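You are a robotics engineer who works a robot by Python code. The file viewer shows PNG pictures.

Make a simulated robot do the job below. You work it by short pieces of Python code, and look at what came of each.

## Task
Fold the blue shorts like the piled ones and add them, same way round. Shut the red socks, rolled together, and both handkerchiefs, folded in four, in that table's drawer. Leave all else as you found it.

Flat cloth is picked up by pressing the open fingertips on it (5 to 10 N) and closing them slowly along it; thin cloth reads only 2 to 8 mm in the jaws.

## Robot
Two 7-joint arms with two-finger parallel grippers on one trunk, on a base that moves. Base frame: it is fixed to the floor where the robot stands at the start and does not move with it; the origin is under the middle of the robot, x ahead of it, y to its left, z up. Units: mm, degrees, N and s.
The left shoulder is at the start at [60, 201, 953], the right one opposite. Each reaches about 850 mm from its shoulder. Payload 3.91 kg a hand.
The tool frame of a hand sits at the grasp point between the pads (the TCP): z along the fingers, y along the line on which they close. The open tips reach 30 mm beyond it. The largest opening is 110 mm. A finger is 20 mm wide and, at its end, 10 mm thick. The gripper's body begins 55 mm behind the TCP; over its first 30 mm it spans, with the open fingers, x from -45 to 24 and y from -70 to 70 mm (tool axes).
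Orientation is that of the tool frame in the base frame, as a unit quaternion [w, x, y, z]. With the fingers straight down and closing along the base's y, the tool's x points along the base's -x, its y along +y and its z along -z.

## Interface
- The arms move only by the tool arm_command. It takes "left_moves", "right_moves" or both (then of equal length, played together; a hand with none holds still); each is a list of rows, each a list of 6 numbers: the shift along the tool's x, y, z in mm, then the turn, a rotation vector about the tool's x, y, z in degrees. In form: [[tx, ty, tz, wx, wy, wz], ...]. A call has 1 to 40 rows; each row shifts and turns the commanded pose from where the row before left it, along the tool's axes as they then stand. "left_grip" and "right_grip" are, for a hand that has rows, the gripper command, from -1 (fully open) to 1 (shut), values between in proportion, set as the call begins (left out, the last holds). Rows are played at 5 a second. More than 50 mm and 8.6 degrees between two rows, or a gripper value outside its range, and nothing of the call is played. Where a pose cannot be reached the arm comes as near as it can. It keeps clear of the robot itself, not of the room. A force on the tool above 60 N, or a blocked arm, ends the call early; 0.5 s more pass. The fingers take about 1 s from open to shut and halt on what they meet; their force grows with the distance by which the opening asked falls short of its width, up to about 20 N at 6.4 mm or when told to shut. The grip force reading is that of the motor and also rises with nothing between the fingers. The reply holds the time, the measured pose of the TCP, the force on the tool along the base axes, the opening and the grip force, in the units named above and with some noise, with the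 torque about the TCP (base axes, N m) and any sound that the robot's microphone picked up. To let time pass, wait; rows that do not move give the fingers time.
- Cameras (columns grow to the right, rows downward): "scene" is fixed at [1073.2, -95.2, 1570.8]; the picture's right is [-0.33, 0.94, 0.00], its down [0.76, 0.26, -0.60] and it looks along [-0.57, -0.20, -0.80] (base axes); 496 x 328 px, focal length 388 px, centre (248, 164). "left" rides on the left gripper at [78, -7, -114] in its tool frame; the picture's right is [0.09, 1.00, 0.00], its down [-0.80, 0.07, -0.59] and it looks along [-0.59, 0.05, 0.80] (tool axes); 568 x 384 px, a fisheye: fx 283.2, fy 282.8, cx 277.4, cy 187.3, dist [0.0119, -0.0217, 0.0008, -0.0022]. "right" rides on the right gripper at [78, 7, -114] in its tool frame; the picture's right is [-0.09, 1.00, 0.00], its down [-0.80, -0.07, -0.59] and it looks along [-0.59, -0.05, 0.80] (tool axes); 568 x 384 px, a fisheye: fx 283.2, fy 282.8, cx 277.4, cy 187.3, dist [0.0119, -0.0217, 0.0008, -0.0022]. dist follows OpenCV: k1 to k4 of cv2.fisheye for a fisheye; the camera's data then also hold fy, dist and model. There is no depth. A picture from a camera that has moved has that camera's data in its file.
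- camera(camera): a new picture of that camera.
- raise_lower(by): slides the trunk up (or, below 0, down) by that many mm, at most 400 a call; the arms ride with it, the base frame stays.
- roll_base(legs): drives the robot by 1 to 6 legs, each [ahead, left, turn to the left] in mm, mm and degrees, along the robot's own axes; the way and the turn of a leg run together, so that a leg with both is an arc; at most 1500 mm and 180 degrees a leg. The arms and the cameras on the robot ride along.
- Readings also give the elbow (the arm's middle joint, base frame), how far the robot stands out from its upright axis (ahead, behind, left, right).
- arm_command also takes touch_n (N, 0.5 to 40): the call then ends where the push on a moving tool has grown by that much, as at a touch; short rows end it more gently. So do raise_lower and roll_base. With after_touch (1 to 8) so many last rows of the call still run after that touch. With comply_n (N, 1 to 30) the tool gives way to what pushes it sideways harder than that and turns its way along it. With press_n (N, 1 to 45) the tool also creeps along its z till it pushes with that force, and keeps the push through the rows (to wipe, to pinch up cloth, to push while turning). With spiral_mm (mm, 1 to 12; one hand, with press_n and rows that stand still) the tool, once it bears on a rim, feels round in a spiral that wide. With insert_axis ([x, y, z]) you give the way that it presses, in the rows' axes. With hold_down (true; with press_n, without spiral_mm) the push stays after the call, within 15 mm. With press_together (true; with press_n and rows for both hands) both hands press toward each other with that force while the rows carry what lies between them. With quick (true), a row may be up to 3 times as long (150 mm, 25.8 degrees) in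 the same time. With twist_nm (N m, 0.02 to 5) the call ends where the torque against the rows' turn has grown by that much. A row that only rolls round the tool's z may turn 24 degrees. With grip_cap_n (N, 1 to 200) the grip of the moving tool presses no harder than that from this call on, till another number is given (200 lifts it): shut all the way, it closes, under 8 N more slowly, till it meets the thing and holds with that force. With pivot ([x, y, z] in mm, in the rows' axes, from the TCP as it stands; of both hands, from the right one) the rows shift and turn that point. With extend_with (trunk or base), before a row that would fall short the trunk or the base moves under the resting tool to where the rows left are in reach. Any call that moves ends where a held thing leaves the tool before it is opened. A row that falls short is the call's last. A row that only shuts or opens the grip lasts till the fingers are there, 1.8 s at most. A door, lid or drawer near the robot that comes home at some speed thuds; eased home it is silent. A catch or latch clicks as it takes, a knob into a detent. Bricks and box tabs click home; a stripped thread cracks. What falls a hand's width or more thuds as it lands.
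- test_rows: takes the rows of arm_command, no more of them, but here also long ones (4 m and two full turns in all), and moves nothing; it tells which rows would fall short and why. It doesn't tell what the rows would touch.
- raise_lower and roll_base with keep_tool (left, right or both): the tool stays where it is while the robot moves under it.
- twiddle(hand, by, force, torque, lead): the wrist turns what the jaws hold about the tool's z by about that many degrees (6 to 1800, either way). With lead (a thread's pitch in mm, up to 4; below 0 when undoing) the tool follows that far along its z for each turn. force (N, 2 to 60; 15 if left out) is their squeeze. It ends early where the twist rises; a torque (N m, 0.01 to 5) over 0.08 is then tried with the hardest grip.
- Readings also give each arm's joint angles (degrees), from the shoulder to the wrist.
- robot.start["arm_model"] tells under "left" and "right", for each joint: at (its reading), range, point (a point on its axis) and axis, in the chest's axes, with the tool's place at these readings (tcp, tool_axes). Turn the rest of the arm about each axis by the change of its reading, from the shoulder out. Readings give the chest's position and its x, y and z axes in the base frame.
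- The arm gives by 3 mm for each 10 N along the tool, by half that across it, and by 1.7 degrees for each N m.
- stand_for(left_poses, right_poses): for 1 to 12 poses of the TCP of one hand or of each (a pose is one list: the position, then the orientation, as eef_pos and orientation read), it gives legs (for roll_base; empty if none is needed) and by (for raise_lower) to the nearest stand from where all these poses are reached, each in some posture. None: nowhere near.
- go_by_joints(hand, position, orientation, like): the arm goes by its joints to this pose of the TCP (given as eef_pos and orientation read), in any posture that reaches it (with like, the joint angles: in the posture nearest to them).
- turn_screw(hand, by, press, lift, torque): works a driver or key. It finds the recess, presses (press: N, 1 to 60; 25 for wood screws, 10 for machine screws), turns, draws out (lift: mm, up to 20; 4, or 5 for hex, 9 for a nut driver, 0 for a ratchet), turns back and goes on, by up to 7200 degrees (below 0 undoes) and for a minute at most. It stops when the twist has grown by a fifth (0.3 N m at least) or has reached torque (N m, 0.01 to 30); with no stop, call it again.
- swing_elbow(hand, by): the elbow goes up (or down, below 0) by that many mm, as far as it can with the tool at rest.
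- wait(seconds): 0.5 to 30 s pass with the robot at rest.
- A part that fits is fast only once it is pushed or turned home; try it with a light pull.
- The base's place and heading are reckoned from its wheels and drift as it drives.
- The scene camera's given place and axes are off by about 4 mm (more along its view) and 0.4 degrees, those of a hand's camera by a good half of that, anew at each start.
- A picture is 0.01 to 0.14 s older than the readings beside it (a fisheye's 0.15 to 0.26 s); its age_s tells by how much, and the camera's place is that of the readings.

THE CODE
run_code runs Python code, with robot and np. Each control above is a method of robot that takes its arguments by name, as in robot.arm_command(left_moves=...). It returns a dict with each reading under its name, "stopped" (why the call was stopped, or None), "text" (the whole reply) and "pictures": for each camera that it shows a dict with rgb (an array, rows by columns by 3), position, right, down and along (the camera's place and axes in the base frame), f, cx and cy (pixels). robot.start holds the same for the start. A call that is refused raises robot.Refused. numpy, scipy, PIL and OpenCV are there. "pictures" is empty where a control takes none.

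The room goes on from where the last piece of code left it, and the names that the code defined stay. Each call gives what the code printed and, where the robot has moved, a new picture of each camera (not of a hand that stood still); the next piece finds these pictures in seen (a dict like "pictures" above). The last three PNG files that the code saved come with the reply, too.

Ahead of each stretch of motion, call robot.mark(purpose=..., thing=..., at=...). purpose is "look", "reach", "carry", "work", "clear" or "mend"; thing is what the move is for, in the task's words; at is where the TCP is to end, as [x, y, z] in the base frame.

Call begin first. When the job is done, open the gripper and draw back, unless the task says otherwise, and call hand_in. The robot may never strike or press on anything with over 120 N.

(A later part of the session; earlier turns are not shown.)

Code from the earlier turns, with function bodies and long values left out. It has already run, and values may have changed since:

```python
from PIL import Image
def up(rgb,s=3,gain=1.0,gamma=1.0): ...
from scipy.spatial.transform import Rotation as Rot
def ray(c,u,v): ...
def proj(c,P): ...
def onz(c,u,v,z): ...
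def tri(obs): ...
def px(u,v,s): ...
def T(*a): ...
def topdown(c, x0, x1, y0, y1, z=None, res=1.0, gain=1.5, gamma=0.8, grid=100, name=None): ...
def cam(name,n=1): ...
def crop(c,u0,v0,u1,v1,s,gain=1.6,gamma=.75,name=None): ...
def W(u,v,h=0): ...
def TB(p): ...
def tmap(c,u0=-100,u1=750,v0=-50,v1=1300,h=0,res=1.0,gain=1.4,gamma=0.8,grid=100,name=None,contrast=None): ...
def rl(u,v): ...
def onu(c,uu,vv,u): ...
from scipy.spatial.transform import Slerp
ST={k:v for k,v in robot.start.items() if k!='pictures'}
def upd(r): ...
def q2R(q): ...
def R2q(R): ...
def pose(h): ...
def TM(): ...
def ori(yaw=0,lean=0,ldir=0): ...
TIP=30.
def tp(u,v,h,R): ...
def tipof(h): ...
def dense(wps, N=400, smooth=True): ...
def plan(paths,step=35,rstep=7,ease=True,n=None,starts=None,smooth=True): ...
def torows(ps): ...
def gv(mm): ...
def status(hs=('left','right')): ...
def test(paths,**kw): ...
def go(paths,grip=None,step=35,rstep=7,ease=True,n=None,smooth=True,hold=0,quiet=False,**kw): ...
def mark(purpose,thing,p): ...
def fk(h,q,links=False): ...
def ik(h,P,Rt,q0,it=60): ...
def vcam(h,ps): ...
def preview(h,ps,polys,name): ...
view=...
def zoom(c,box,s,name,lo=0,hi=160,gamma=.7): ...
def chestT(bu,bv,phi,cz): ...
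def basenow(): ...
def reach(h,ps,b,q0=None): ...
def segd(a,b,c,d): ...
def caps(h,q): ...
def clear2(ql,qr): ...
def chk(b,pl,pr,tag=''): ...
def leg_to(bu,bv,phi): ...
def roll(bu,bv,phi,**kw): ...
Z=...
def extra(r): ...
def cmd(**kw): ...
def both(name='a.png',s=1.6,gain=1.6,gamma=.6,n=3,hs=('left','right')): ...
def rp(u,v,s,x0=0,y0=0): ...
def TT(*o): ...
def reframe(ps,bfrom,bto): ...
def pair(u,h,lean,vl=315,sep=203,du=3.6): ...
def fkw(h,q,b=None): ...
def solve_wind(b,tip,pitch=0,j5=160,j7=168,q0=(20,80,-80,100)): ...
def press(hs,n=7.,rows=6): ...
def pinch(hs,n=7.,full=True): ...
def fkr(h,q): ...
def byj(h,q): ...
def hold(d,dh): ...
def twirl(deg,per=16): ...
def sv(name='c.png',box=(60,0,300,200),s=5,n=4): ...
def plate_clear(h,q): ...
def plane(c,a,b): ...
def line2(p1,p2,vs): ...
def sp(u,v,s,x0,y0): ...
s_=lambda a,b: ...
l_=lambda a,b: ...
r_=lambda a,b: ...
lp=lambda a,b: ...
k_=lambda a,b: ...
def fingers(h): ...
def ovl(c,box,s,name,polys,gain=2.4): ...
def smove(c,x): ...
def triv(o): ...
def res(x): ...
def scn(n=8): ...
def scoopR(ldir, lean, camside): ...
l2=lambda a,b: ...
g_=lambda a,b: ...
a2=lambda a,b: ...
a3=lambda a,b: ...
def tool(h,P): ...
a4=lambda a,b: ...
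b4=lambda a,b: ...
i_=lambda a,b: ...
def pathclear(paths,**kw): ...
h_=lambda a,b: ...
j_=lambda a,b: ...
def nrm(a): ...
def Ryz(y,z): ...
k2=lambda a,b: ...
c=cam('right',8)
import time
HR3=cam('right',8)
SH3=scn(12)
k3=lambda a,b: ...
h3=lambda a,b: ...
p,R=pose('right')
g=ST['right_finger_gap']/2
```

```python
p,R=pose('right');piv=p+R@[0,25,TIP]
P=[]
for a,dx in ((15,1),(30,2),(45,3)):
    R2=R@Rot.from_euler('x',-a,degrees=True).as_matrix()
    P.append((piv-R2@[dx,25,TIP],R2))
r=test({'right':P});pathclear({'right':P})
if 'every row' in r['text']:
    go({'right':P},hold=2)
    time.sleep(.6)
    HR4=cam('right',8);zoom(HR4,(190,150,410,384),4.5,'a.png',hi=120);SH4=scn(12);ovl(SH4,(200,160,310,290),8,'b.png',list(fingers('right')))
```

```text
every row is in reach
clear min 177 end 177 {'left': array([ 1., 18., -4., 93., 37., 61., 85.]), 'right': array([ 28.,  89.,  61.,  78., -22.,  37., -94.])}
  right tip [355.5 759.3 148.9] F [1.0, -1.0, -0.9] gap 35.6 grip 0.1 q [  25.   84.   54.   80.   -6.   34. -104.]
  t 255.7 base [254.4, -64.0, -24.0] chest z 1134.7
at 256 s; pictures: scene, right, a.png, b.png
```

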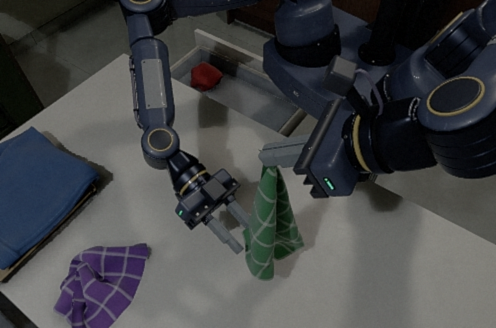

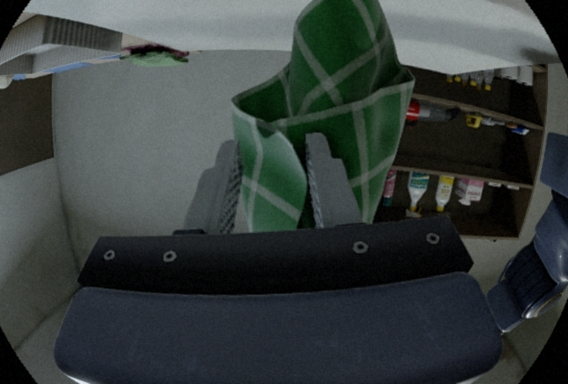

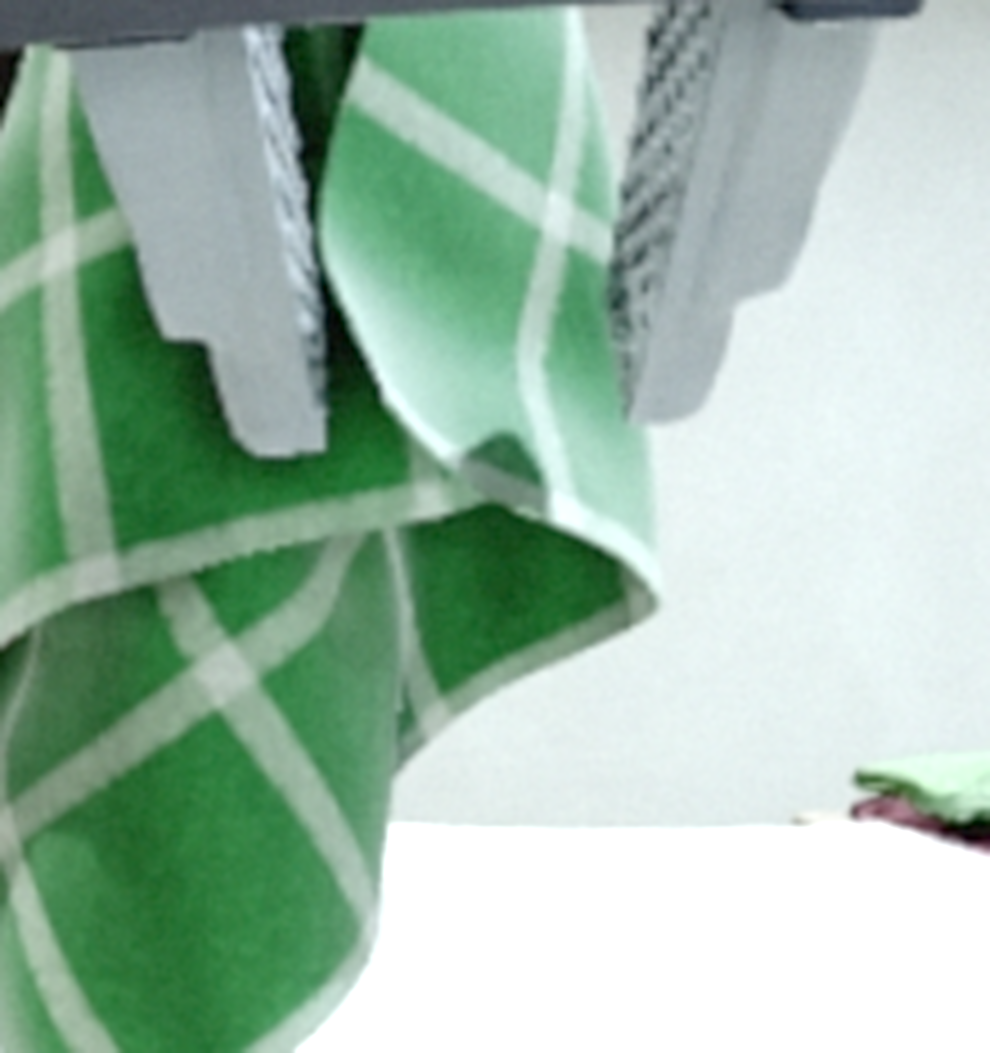

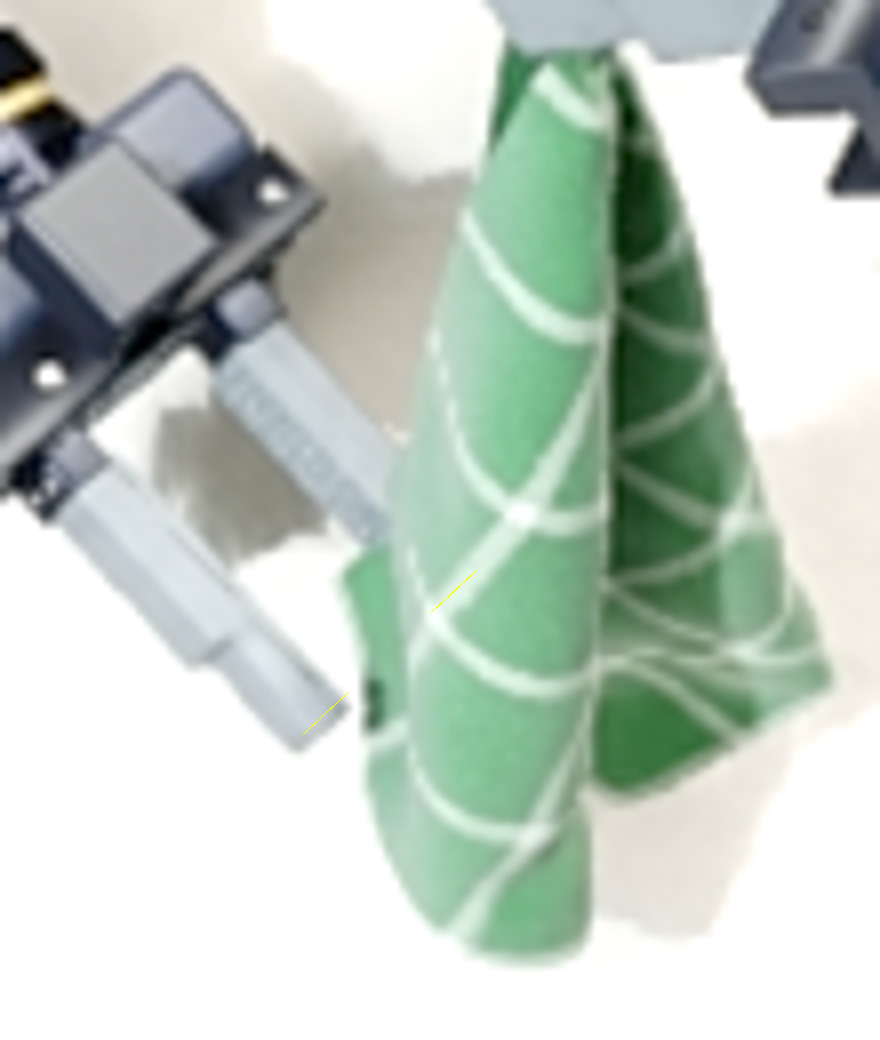

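```python
cmd(right_moves=[[4,0,1,0,0,0],Z,Z,Z,Z],right_grip=1);status()
HR5=cam('right',8);zoom(HR5,(190,150,410,384),4.5,'a.png',hi=120);SH5=scn(8);ovl(SH5,(200,160,310,290),8,'b.png',list(fingers('right')))
```

```text
left tip [335.1 768.4 384.8] F [0.1, 0.3, -1.2] gap 2.1 grip 17.6 q [ 1. 18. -4. 93. 37. 61. 85.]
  right tip [355.6 758.8 144.9] F [1.0, -0.7, -0.9] gap 1.8 grip 19.7 q [  26.   84.   53.   80.   -6.   34. -104.]
  t 256.9 base [254.5, -64.0, -24.0] chest z 1134.7
at 258 s; pictures: scene, right, a.png, b.png
```

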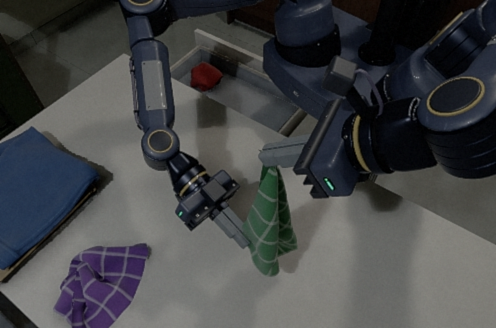

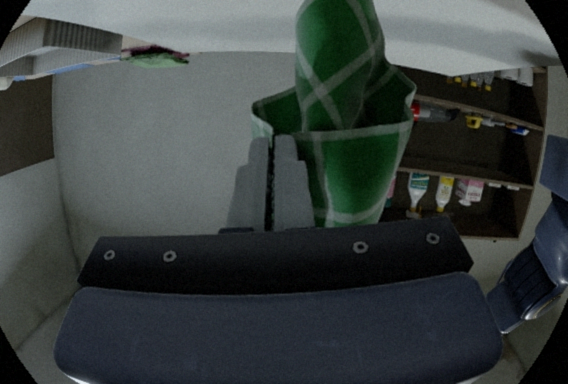

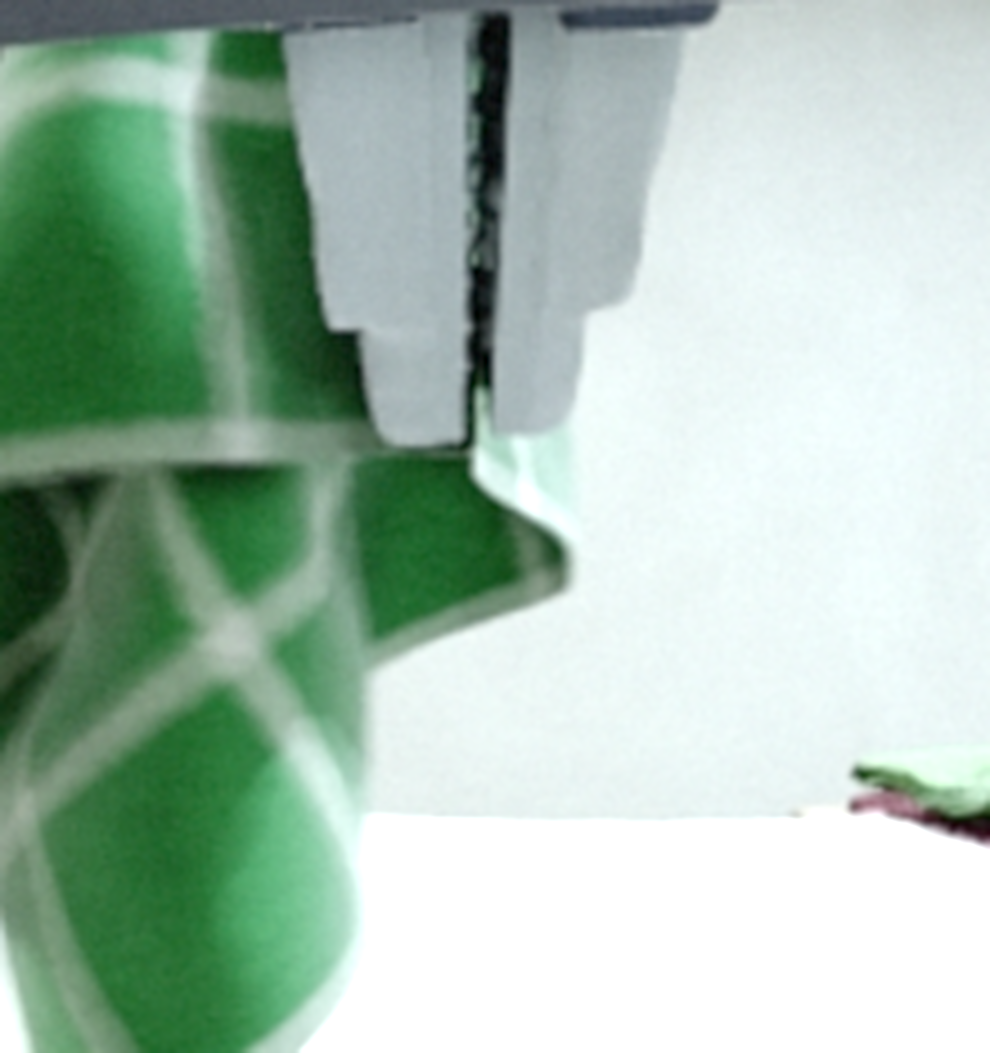

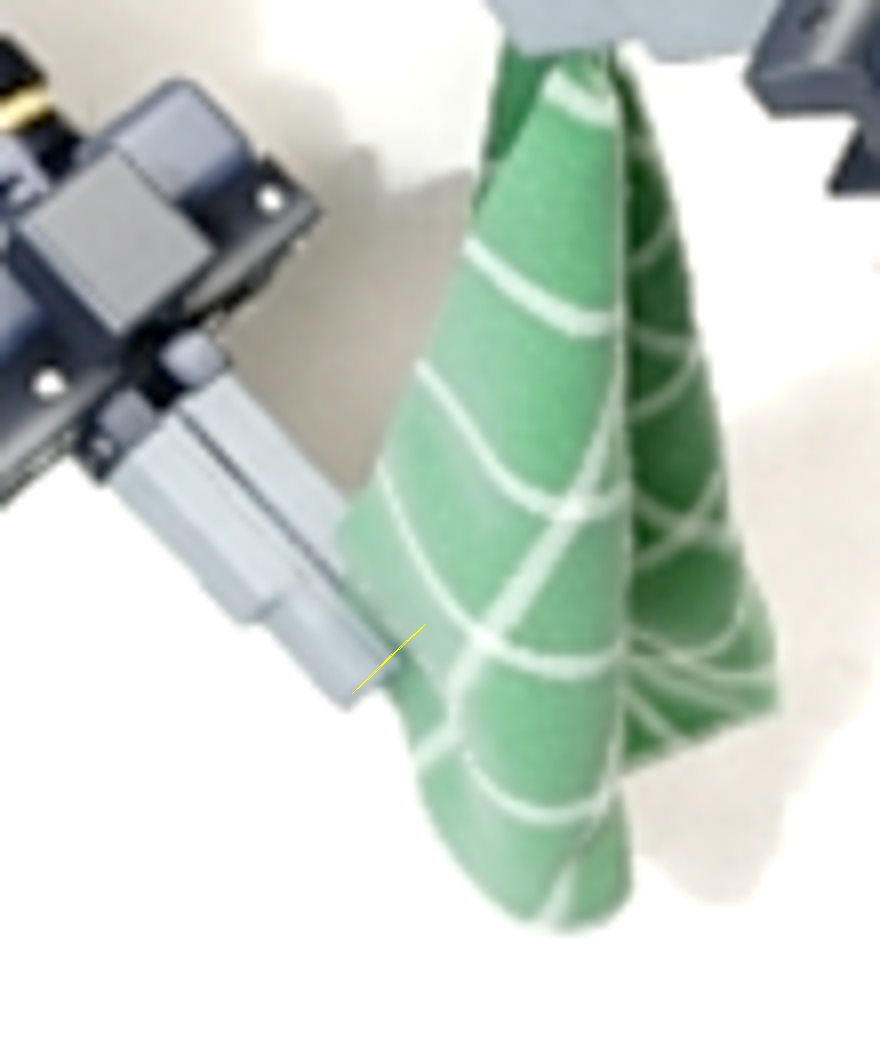

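```python
pr0,Rr0=pose('right');Rr1=ori(90,8,90)
slr=Slerp([0,1],Rot.from_matrix([Rr0,Rr1]))
Lt=[(318,785,382),(290,815,365),(262,850,335),(245,878,305)]
LR=[ori(68,42,-80),ori(30,28,-80),ori(-10,15,-80),ori(-45,5,-80)]
angs=[22,45,68,90];dus=[22,16,7,0]
PL=[];PR=[]
for k,(lt,R_,a,du) in enumerate(zip(Lt,LR,angs,dus)):
    d=np.sqrt(234**2-du**2) if k<3 else 238
    rt=np.array(lt)+[du,-d*np.sin(np.radians(a)),-d*np.cos(np.radians(a))]
    PL.append(tp(*lt,R_));PR.append(tp(*rt,slr((k+1)/4).as_matrix()));print(rt.round())
def seps(paths,**kw):
    pl=plan(paths,**kw);print('sep',[round(float(np.linalg.norm(a[0]+a[1][:,2]*TIP-b[0]-b[1][:,2]*TIP))) for a,b in zip(pl['left'],pl['right'])])
seps({'left':PL,'right':PR},rstep=8);r=test({'left':PL,'right':PR},rstep=8);pathclear({'left':PL,'right':PR})
```

```text
[340. 698. 166.]
[306. 650. 200.]
[269. 633. 247.]
[245. 640. 305.]
sep [241, 239, 237, 235, 234, 234, 234, 234, 234, 234, 234, 233, 233, 232, 233, 234, 234, 235, 235, 236, 237, 238]
every row is in reach
clear min 152 end 152 {'left': array([ -0.,  11.,   6., 104., -18.,  66., -24.]), 'right': array([ -9.,  33.,  28.,  90., -26.,  70., -53.])}
at 258 s; pictures: scene
```

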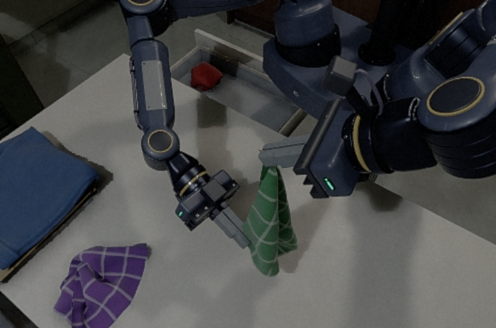

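```python
PR[-1]=tp(245,643,305,Rr1)
mark('work','green handkerchief',PR[-1][0])
go({'left':PL,'right':PR},rstep=8,hold=2)
time.sleep(.6)
SP=scn(8);view(SP,2.5,name='b.png');both('a.png')
```

```text
left tip [244.1 878.  305.4] F [0.1, 0.4, -0.3] gap 2.1 grip 17.4 q [ -1.  11.   6. 104. -18.  66. -23.]
  right tip [244.9 642.7 304.4] F [0.5, -0.8, -0.5] gap 1.8 grip 20.1 q [-11.  32.  25.  91. -24.  70. -53.]
  t 262.5 base [254.5, -64.0, -24.0] chest z 1133.8
at 263 s; pictures: scene, right, left, b.png, a.png
```

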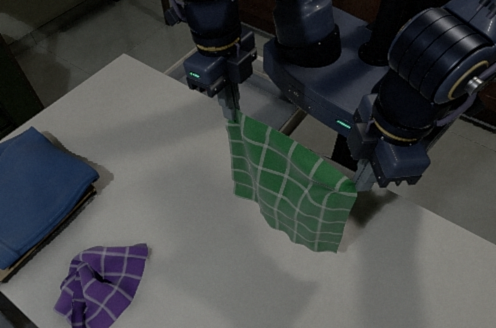

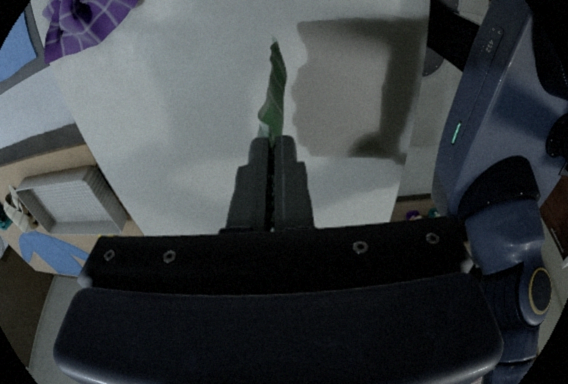

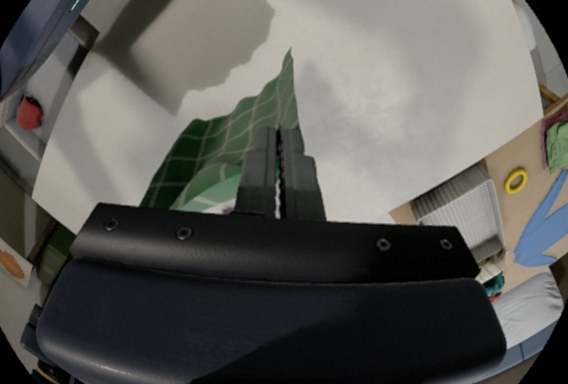

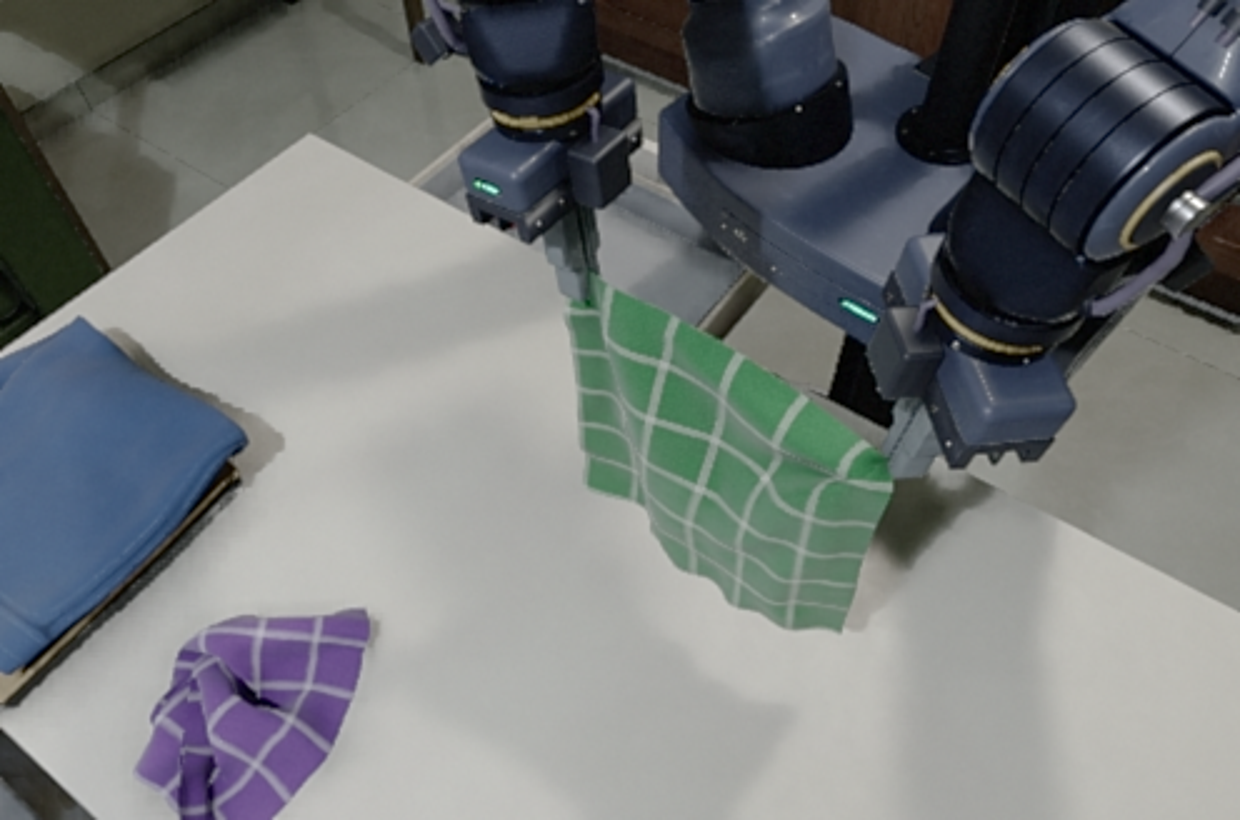

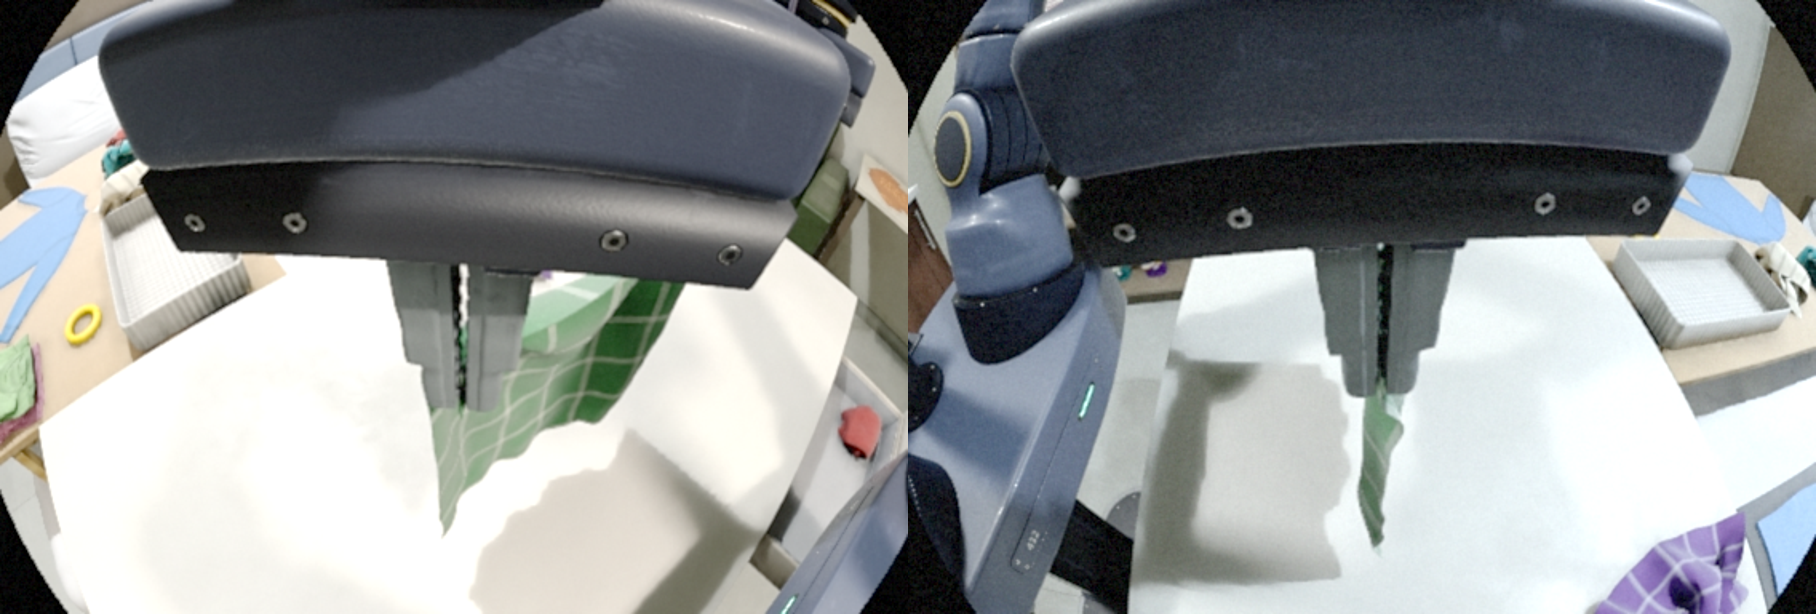

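```python
SP=scn(12);PLc=cam('left',6);PRc=cam('right',6)
crop(SP,215,95,375,265,6,gain=2.4,gamma=.7,name='a.png')
m_=lambda a,b:(SP,*sp(a,b,2.5,0,0));n_=lambda a,b:(PLc,*rp(a,b,1.6));o_=lambda a,b:(PRc,*rp(a-908,b,1.6))
TT(m_(843,632),n_(441,541));TT(m_(585,487),n_(597,424),o_(1378,551))
def onplane(c,u,v,uu):
    d=TM().T@ray(c,u,v);o=TB(c['position']);return (o+d*(uu-o[0])/d[0]).round()
for q in [(565,305),(598,275),(610,288),(675,318),(738,355),(803,395),(862,442),(891,487),(640,503),(693,573),(736,605),(790,628)]: print(q,onplane(*m_(*q),247))
```

```text
[239.4 889.8  67.4] [0.5, 0.5]
[241.2 649.4  16.2] [24.9, 22.8, 8.4]
(565, 305) [247. 628. 279.]
(598, 275) [247. 658. 327.]
(610, 288) [247. 668. 321.]
(675, 318) [247. 720. 326.]
(738, 355) [247. 767. 324.]
(803, 395) [247. 814. 320.]
(862, 442) [247. 856. 308.]
(891, 487) [247. 882. 282.]
(640, 503) [247. 697.  81.]
(693, 573) [247. 755.  23.]
(736, 605) [247. 800.  16.]
(790, 628) [247. 851.  37.]
at 263 s; pictures: a.png
```

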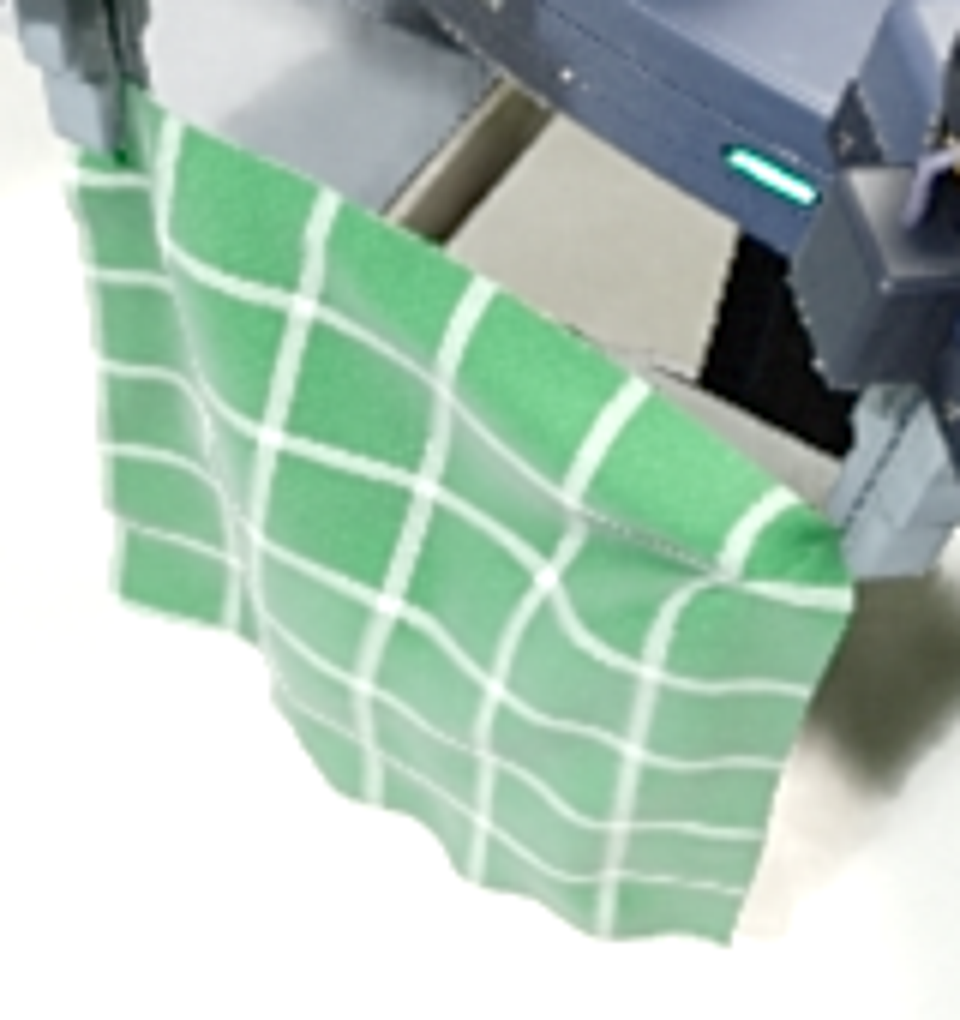

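```python
RL=ori(-45,5,-80);RR=ori(90,5,90)
pts=[(250,250),(300,205),(370,160),(420,128)]
PL=[tp(u,878,h,RL) for u,h in pts];PR=[tp(u,643,h,RR) for u,h in pts]
r=test({'left':PL,'right':PR})
if 'every row' in r['text']:
    mark('work','green handkerchief',PR[-1][0])
    go({'left':PL,'right':PR},step=22,hold=1)
    SP=scn(8);view(SP,2.5,name='b.png');both('a.png')
```

```text
every row is in reach
  left tip [420.2 877.5 128. ] F [0.1, 0.3, -0.6] gap 2.1 grip 17.4 q [  6.  50.   2.  74. -21.  55. -31.]
  right tip [420.  643.7 127.5] F [0.1, -0.5, -0.2] gap 1.8 grip 19.8 q [-11.  71.  17.  51. -33.  68. -65.]
  t 267.3 base [254.5, -64.0, -24.0] chest z 1133.8
at 267 s; pictures: scene, right, left, b.png, a.png
```

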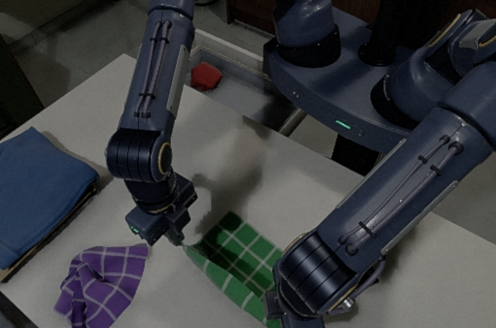

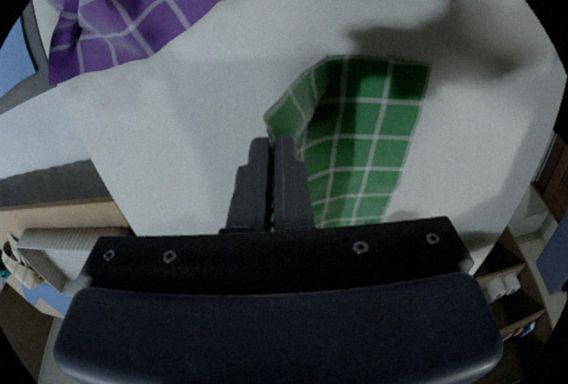

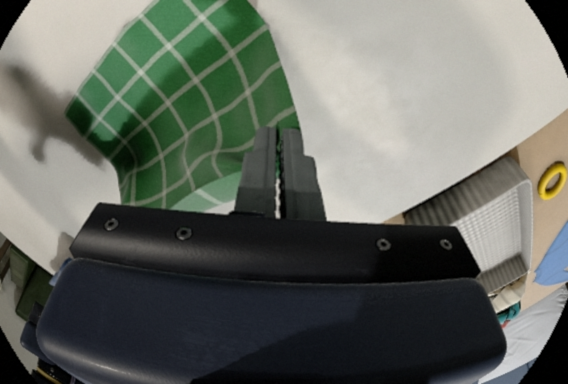

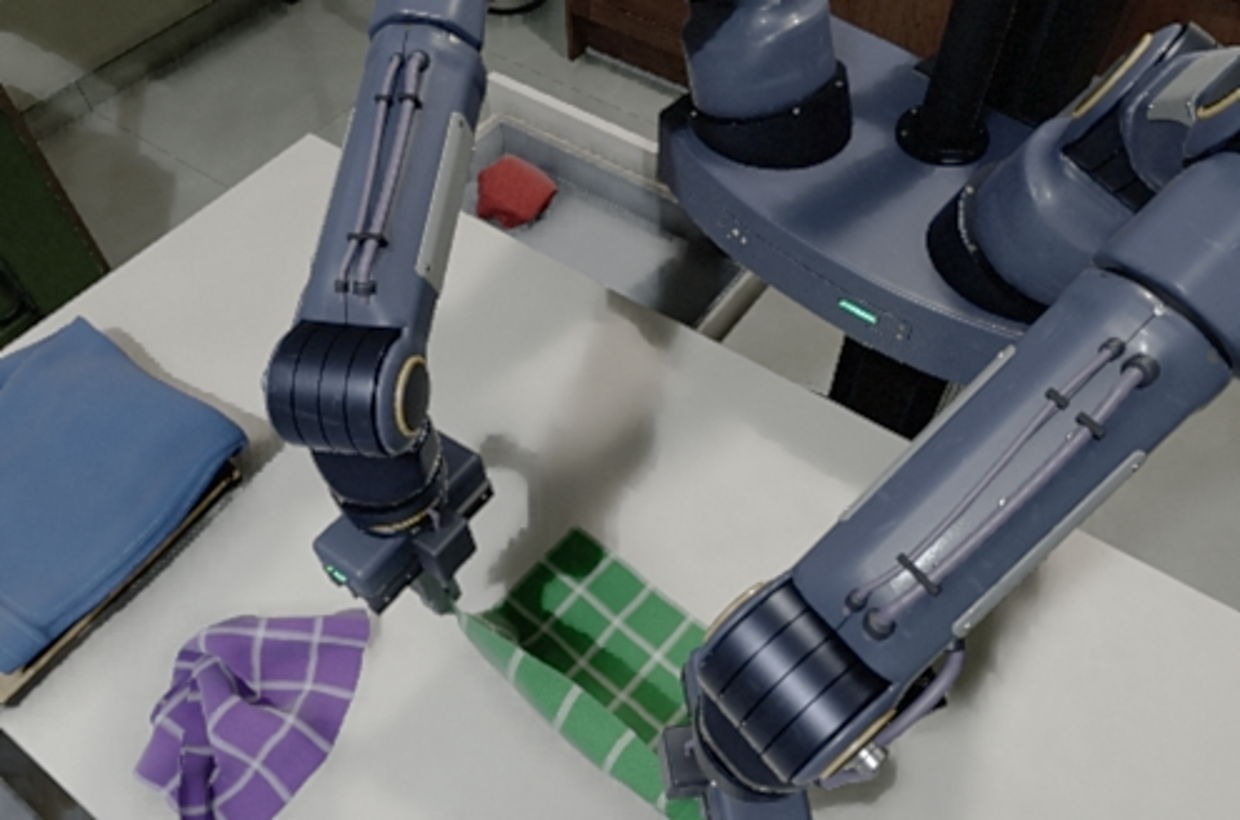

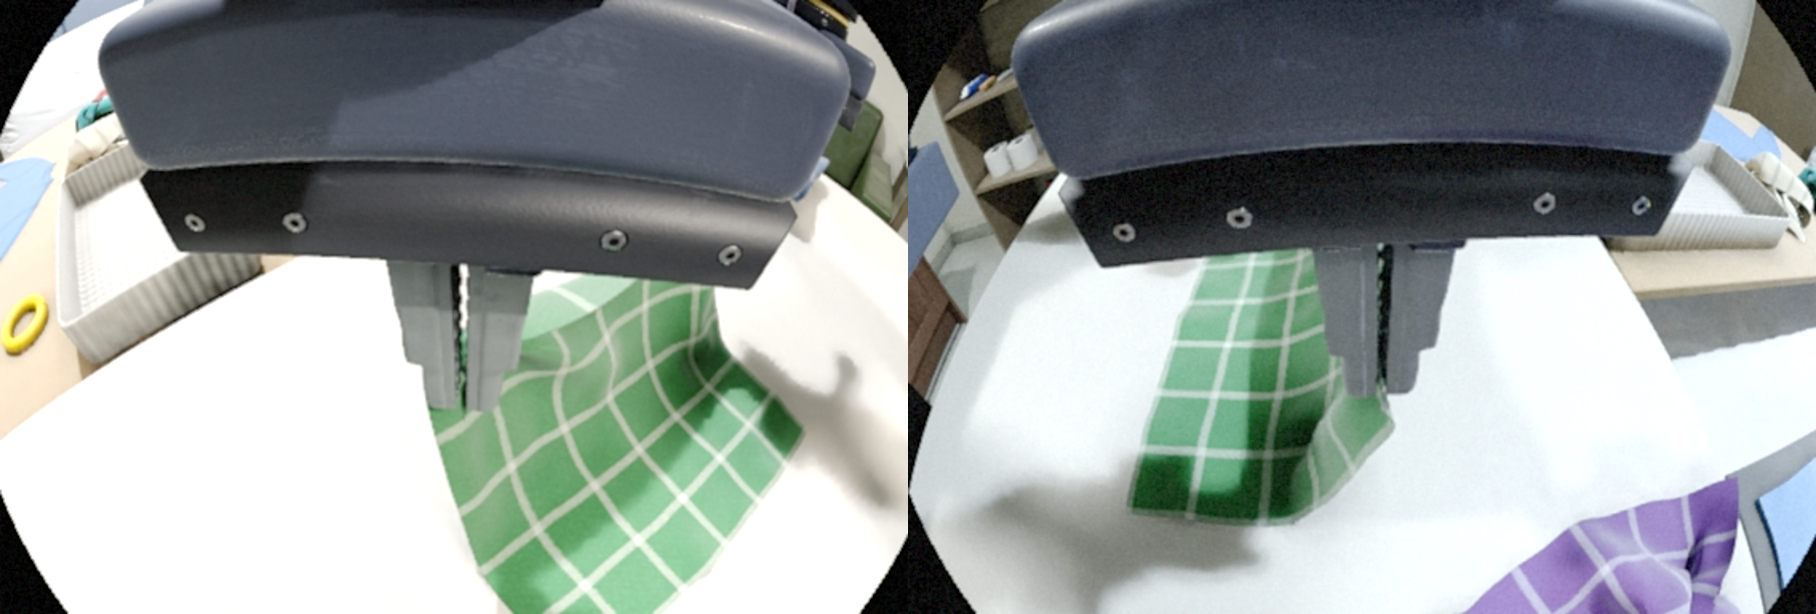

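```python
def maps(name,u0,u1,v0,v1,h=-3,res=.6,which=('left','right','scene'),gain=1.7,grid=50,n=6):
    cs={k:(scn(n) if k=='scene' else cam(k,n)) for k in which}
    ims=[tmap(c,u0,u1,v0,v1,h=h,res=res,grid=grid,gain=gain*(1.3 if k=='scene' else 1)) for k,c in cs.items()]
    Image.fromarray(np.hstack(ims)).save(name);return cs
M=maps('a.png',200,450,570,940)
```

```text
at 267 s; pictures: a.png
```

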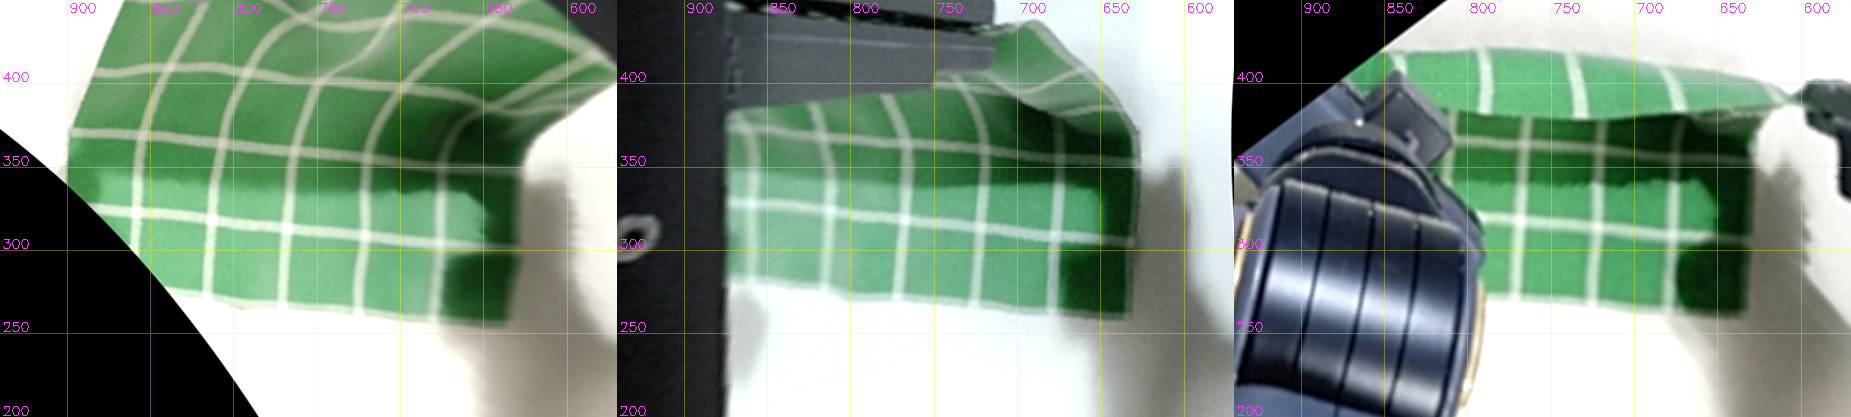

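```python
PR=[tp(372,641,112,ori(88,14,20)),tp(322,641,72,ori(86,28,5)),tp(286,642,26,ori(85,40,0))]
PL=[tp(380,877,112,ori(-46,5,-60)),tp(335,877,72,ori(-48,8,-50)),tp(301,879,26,ori(-50,10,-50))]
r=test({'left':PL,'right':PR});pathclear({'left':PL,'right':PR});seps({'left':PL,'right':PR},step=22)
if 'every row' in r['text']:
    mark('work','green handkerchief',PR[-1][0])
    go({'left':PL,'right':PR},step=22,hold=1)
    M=maps('a.png',200,450,570,940);both('b.png')
```

```text
every row is in reach
clear min 40 end 40 {'left': array([  8.,  49.,  -4., 106., -30.,  17., -27.]), 'right': array([-70.,  91., -50., 115., -18., -30., -12.])}
sep [234, 234, 235, 236, 236, 236, 236, 236, 237, 237, 237, 237]
  left tip [301.3 879.4  26.1] F [0.0, 0.3, -0.8] gap 2.1 grip 18.3 q [  8.  48.  -5. 107. -30.  17. -26.]
  right tip [285.3 641.1  26.4] F [0.3, -0.6, 0.3] gap 1.8 grip 19.9 q [-72.  93. -52. 116. -21. -31.  -7.]
  t 270.0 base [254.4, -64.0, -24.0] chest z 1133.9
at 270 s; pictures: scene, right, left, a.png, b.png
```

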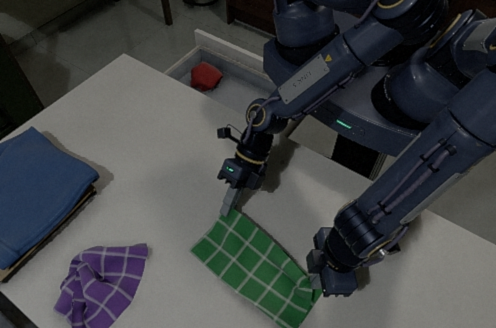

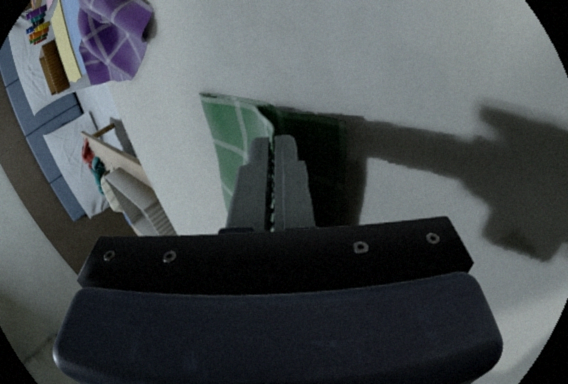

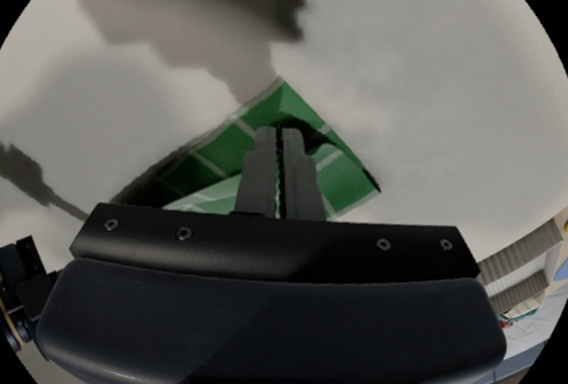

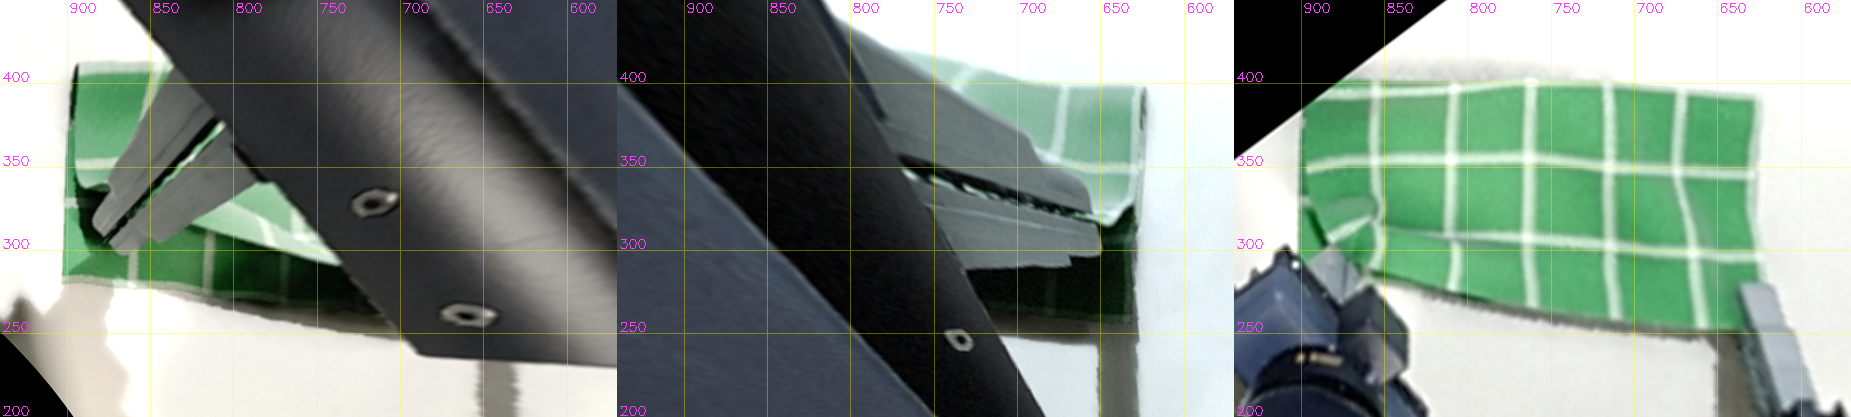

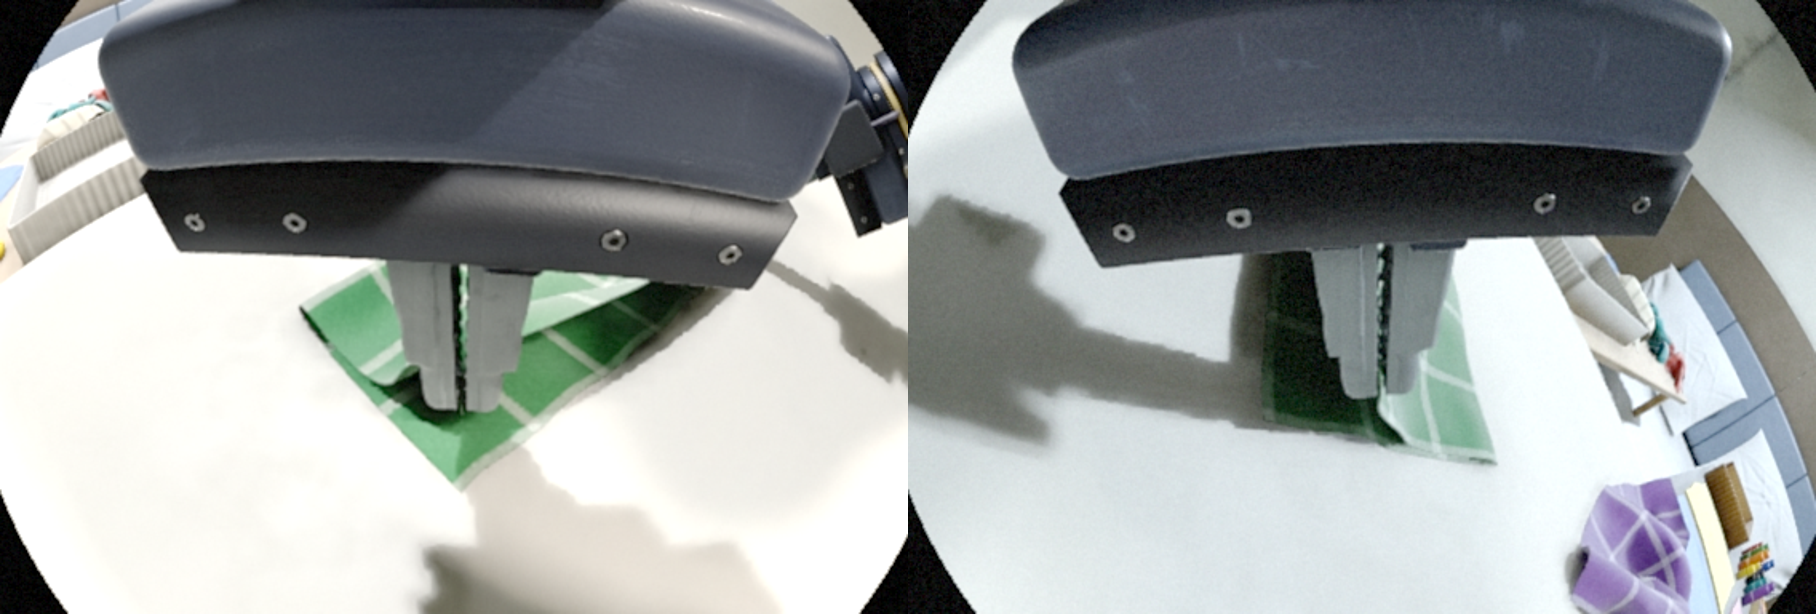

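```python
RRf=ori(85,42,-3);RLf=ori(-50,8,-50)
go({'left':[tp(294,882,5,RLf)],'right':[tp(276,641,11,RRf)]},n=3)
mark('clear','green handkerchief',tp(255,641,60,RRf)[0])
cmd(left_moves=[Z]*3,right_moves=[Z]*3,left_grip=gv(36),right_grip=gv(16));status()
both('b.png')
```

```text
left tip [293.6 882.2   4.9] F [0.2, 0.0, -0.8] gap 2.1 grip 17.3 q [ 33.  56.  27. 107. -78.  35.   9.]
  right tip [275.9 641.2  10.9] F [0.1, -0.4, 0.4] gap 1.8 grip 19.5 q [-76. 100. -52. 116. -13. -32.  -7.]
  t 272.2 base [254.5, -64.0, -24.0] chest z 1134.7
  left tip [293.8 882.2   5. ] F [0.2, 0.3, -0.4] gap 36.1 grip 0.1 q [ 33.  56.  27. 106. -77.  35.   8.]
  right tip [276.5 641.3  11.1] F [-0.1, -0.5, 0.4] gap 15.9 grip 0.0 q [-76.  99. -52. 116. -13. -32.  -7.]
  t 273.6 base [254.5, -64.0, -24.0] chest z 1134.7
at 274 s; pictures: scene, right, left, b.png
```

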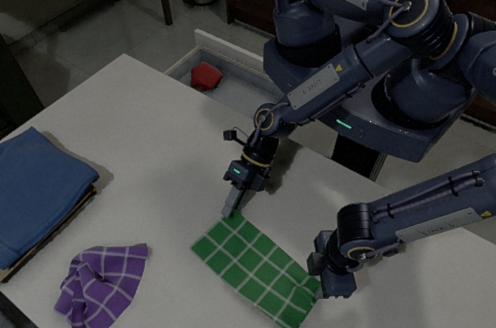

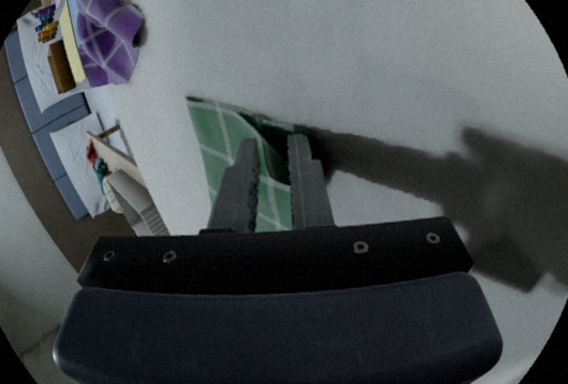

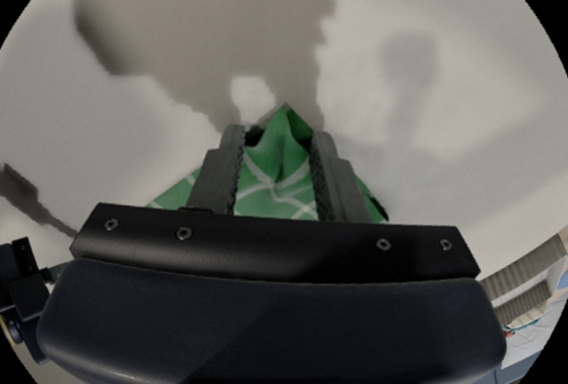

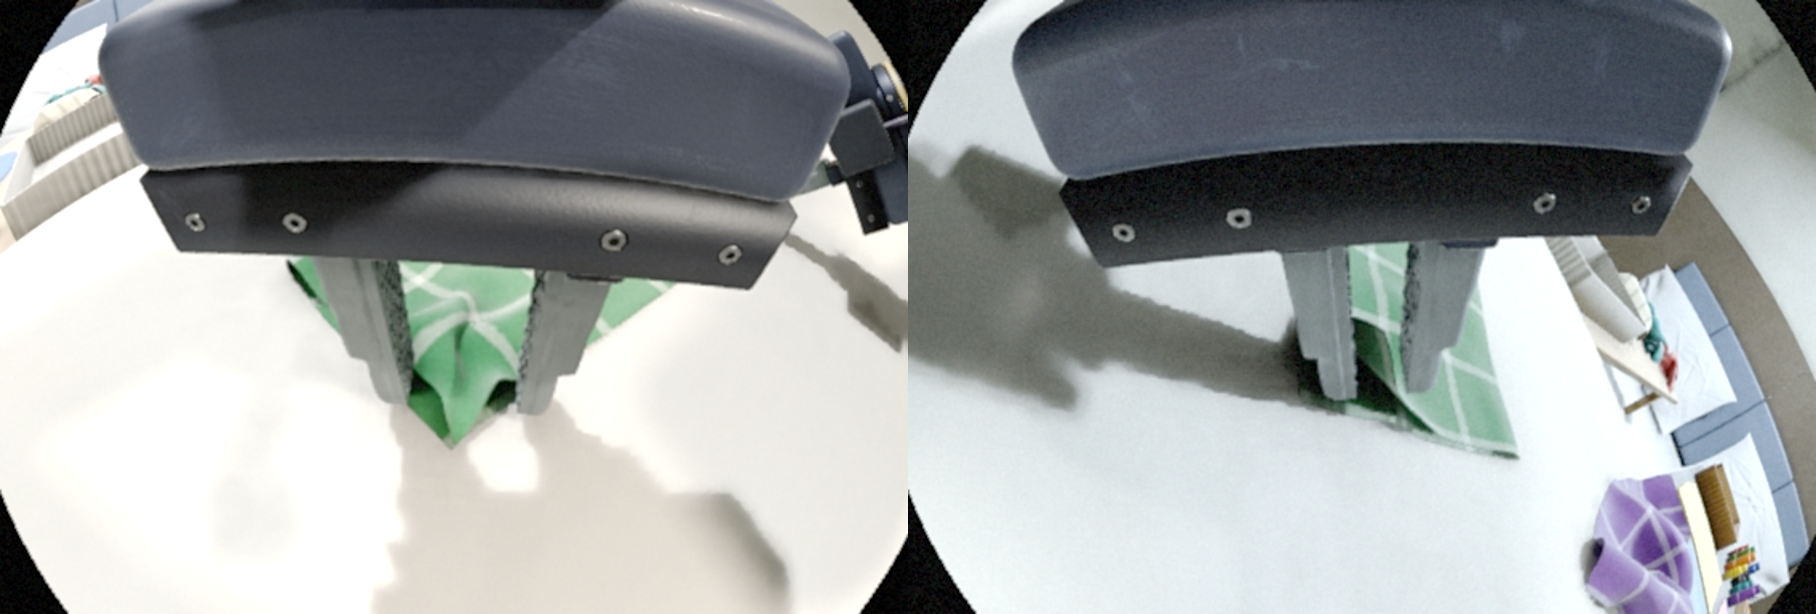

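```python
Rm=ori(-4.7,0)
PR=[tp(256,641,20,RRf),tp(250,660,60,ori(70,28,0)),tp(290,730,85,ori(25,10,0)),tp(325,765,75,Rm)]
PL=[tp(293,883,22,RLf),tp(295,905,75,ori(-55,10,-55)),tp(310,945,130,ori(-70,14,-70)),tp(325,960,150,ori(-80,16,-80))]
r=test({'left':PL,'right':PR});pathclear({'left':PL,'right':PR})
if 'every row' in r['text']:
    mark('clear','green handkerchief',PR[-1][0])
    go({'left':PL,'right':PR},step=25,rstep=8)
    M=maps('a.png',200,450,570,940);both('b.png')
```

```text
every row is in reach
clear min 40 end 101 {'left': array([ 55.,  43.,  52.,  96., -45.,  57., -61.]), 'right': array([-46.,  77., -25.,  65.,  10.,  53.,  27.])}
  left tip [324.6 959.5 148.3] F [0.0, 0.1, -0.3] gap 36.1 grip 0.1 q [ 57.  45.  56.  97. -48.  57. -58.]
  right tip [324.8 764.2  75.3] F [0.1, -0.7, -0.2] gap 15.9 grip 0.0 q [-44.  74. -20.  66.   4.  52.  30.]
  t 277.7 base [254.5, -64.0, -24.0] chest z 1134.0
at 278 s; pictures: scene, right, left, a.png, b.png
```

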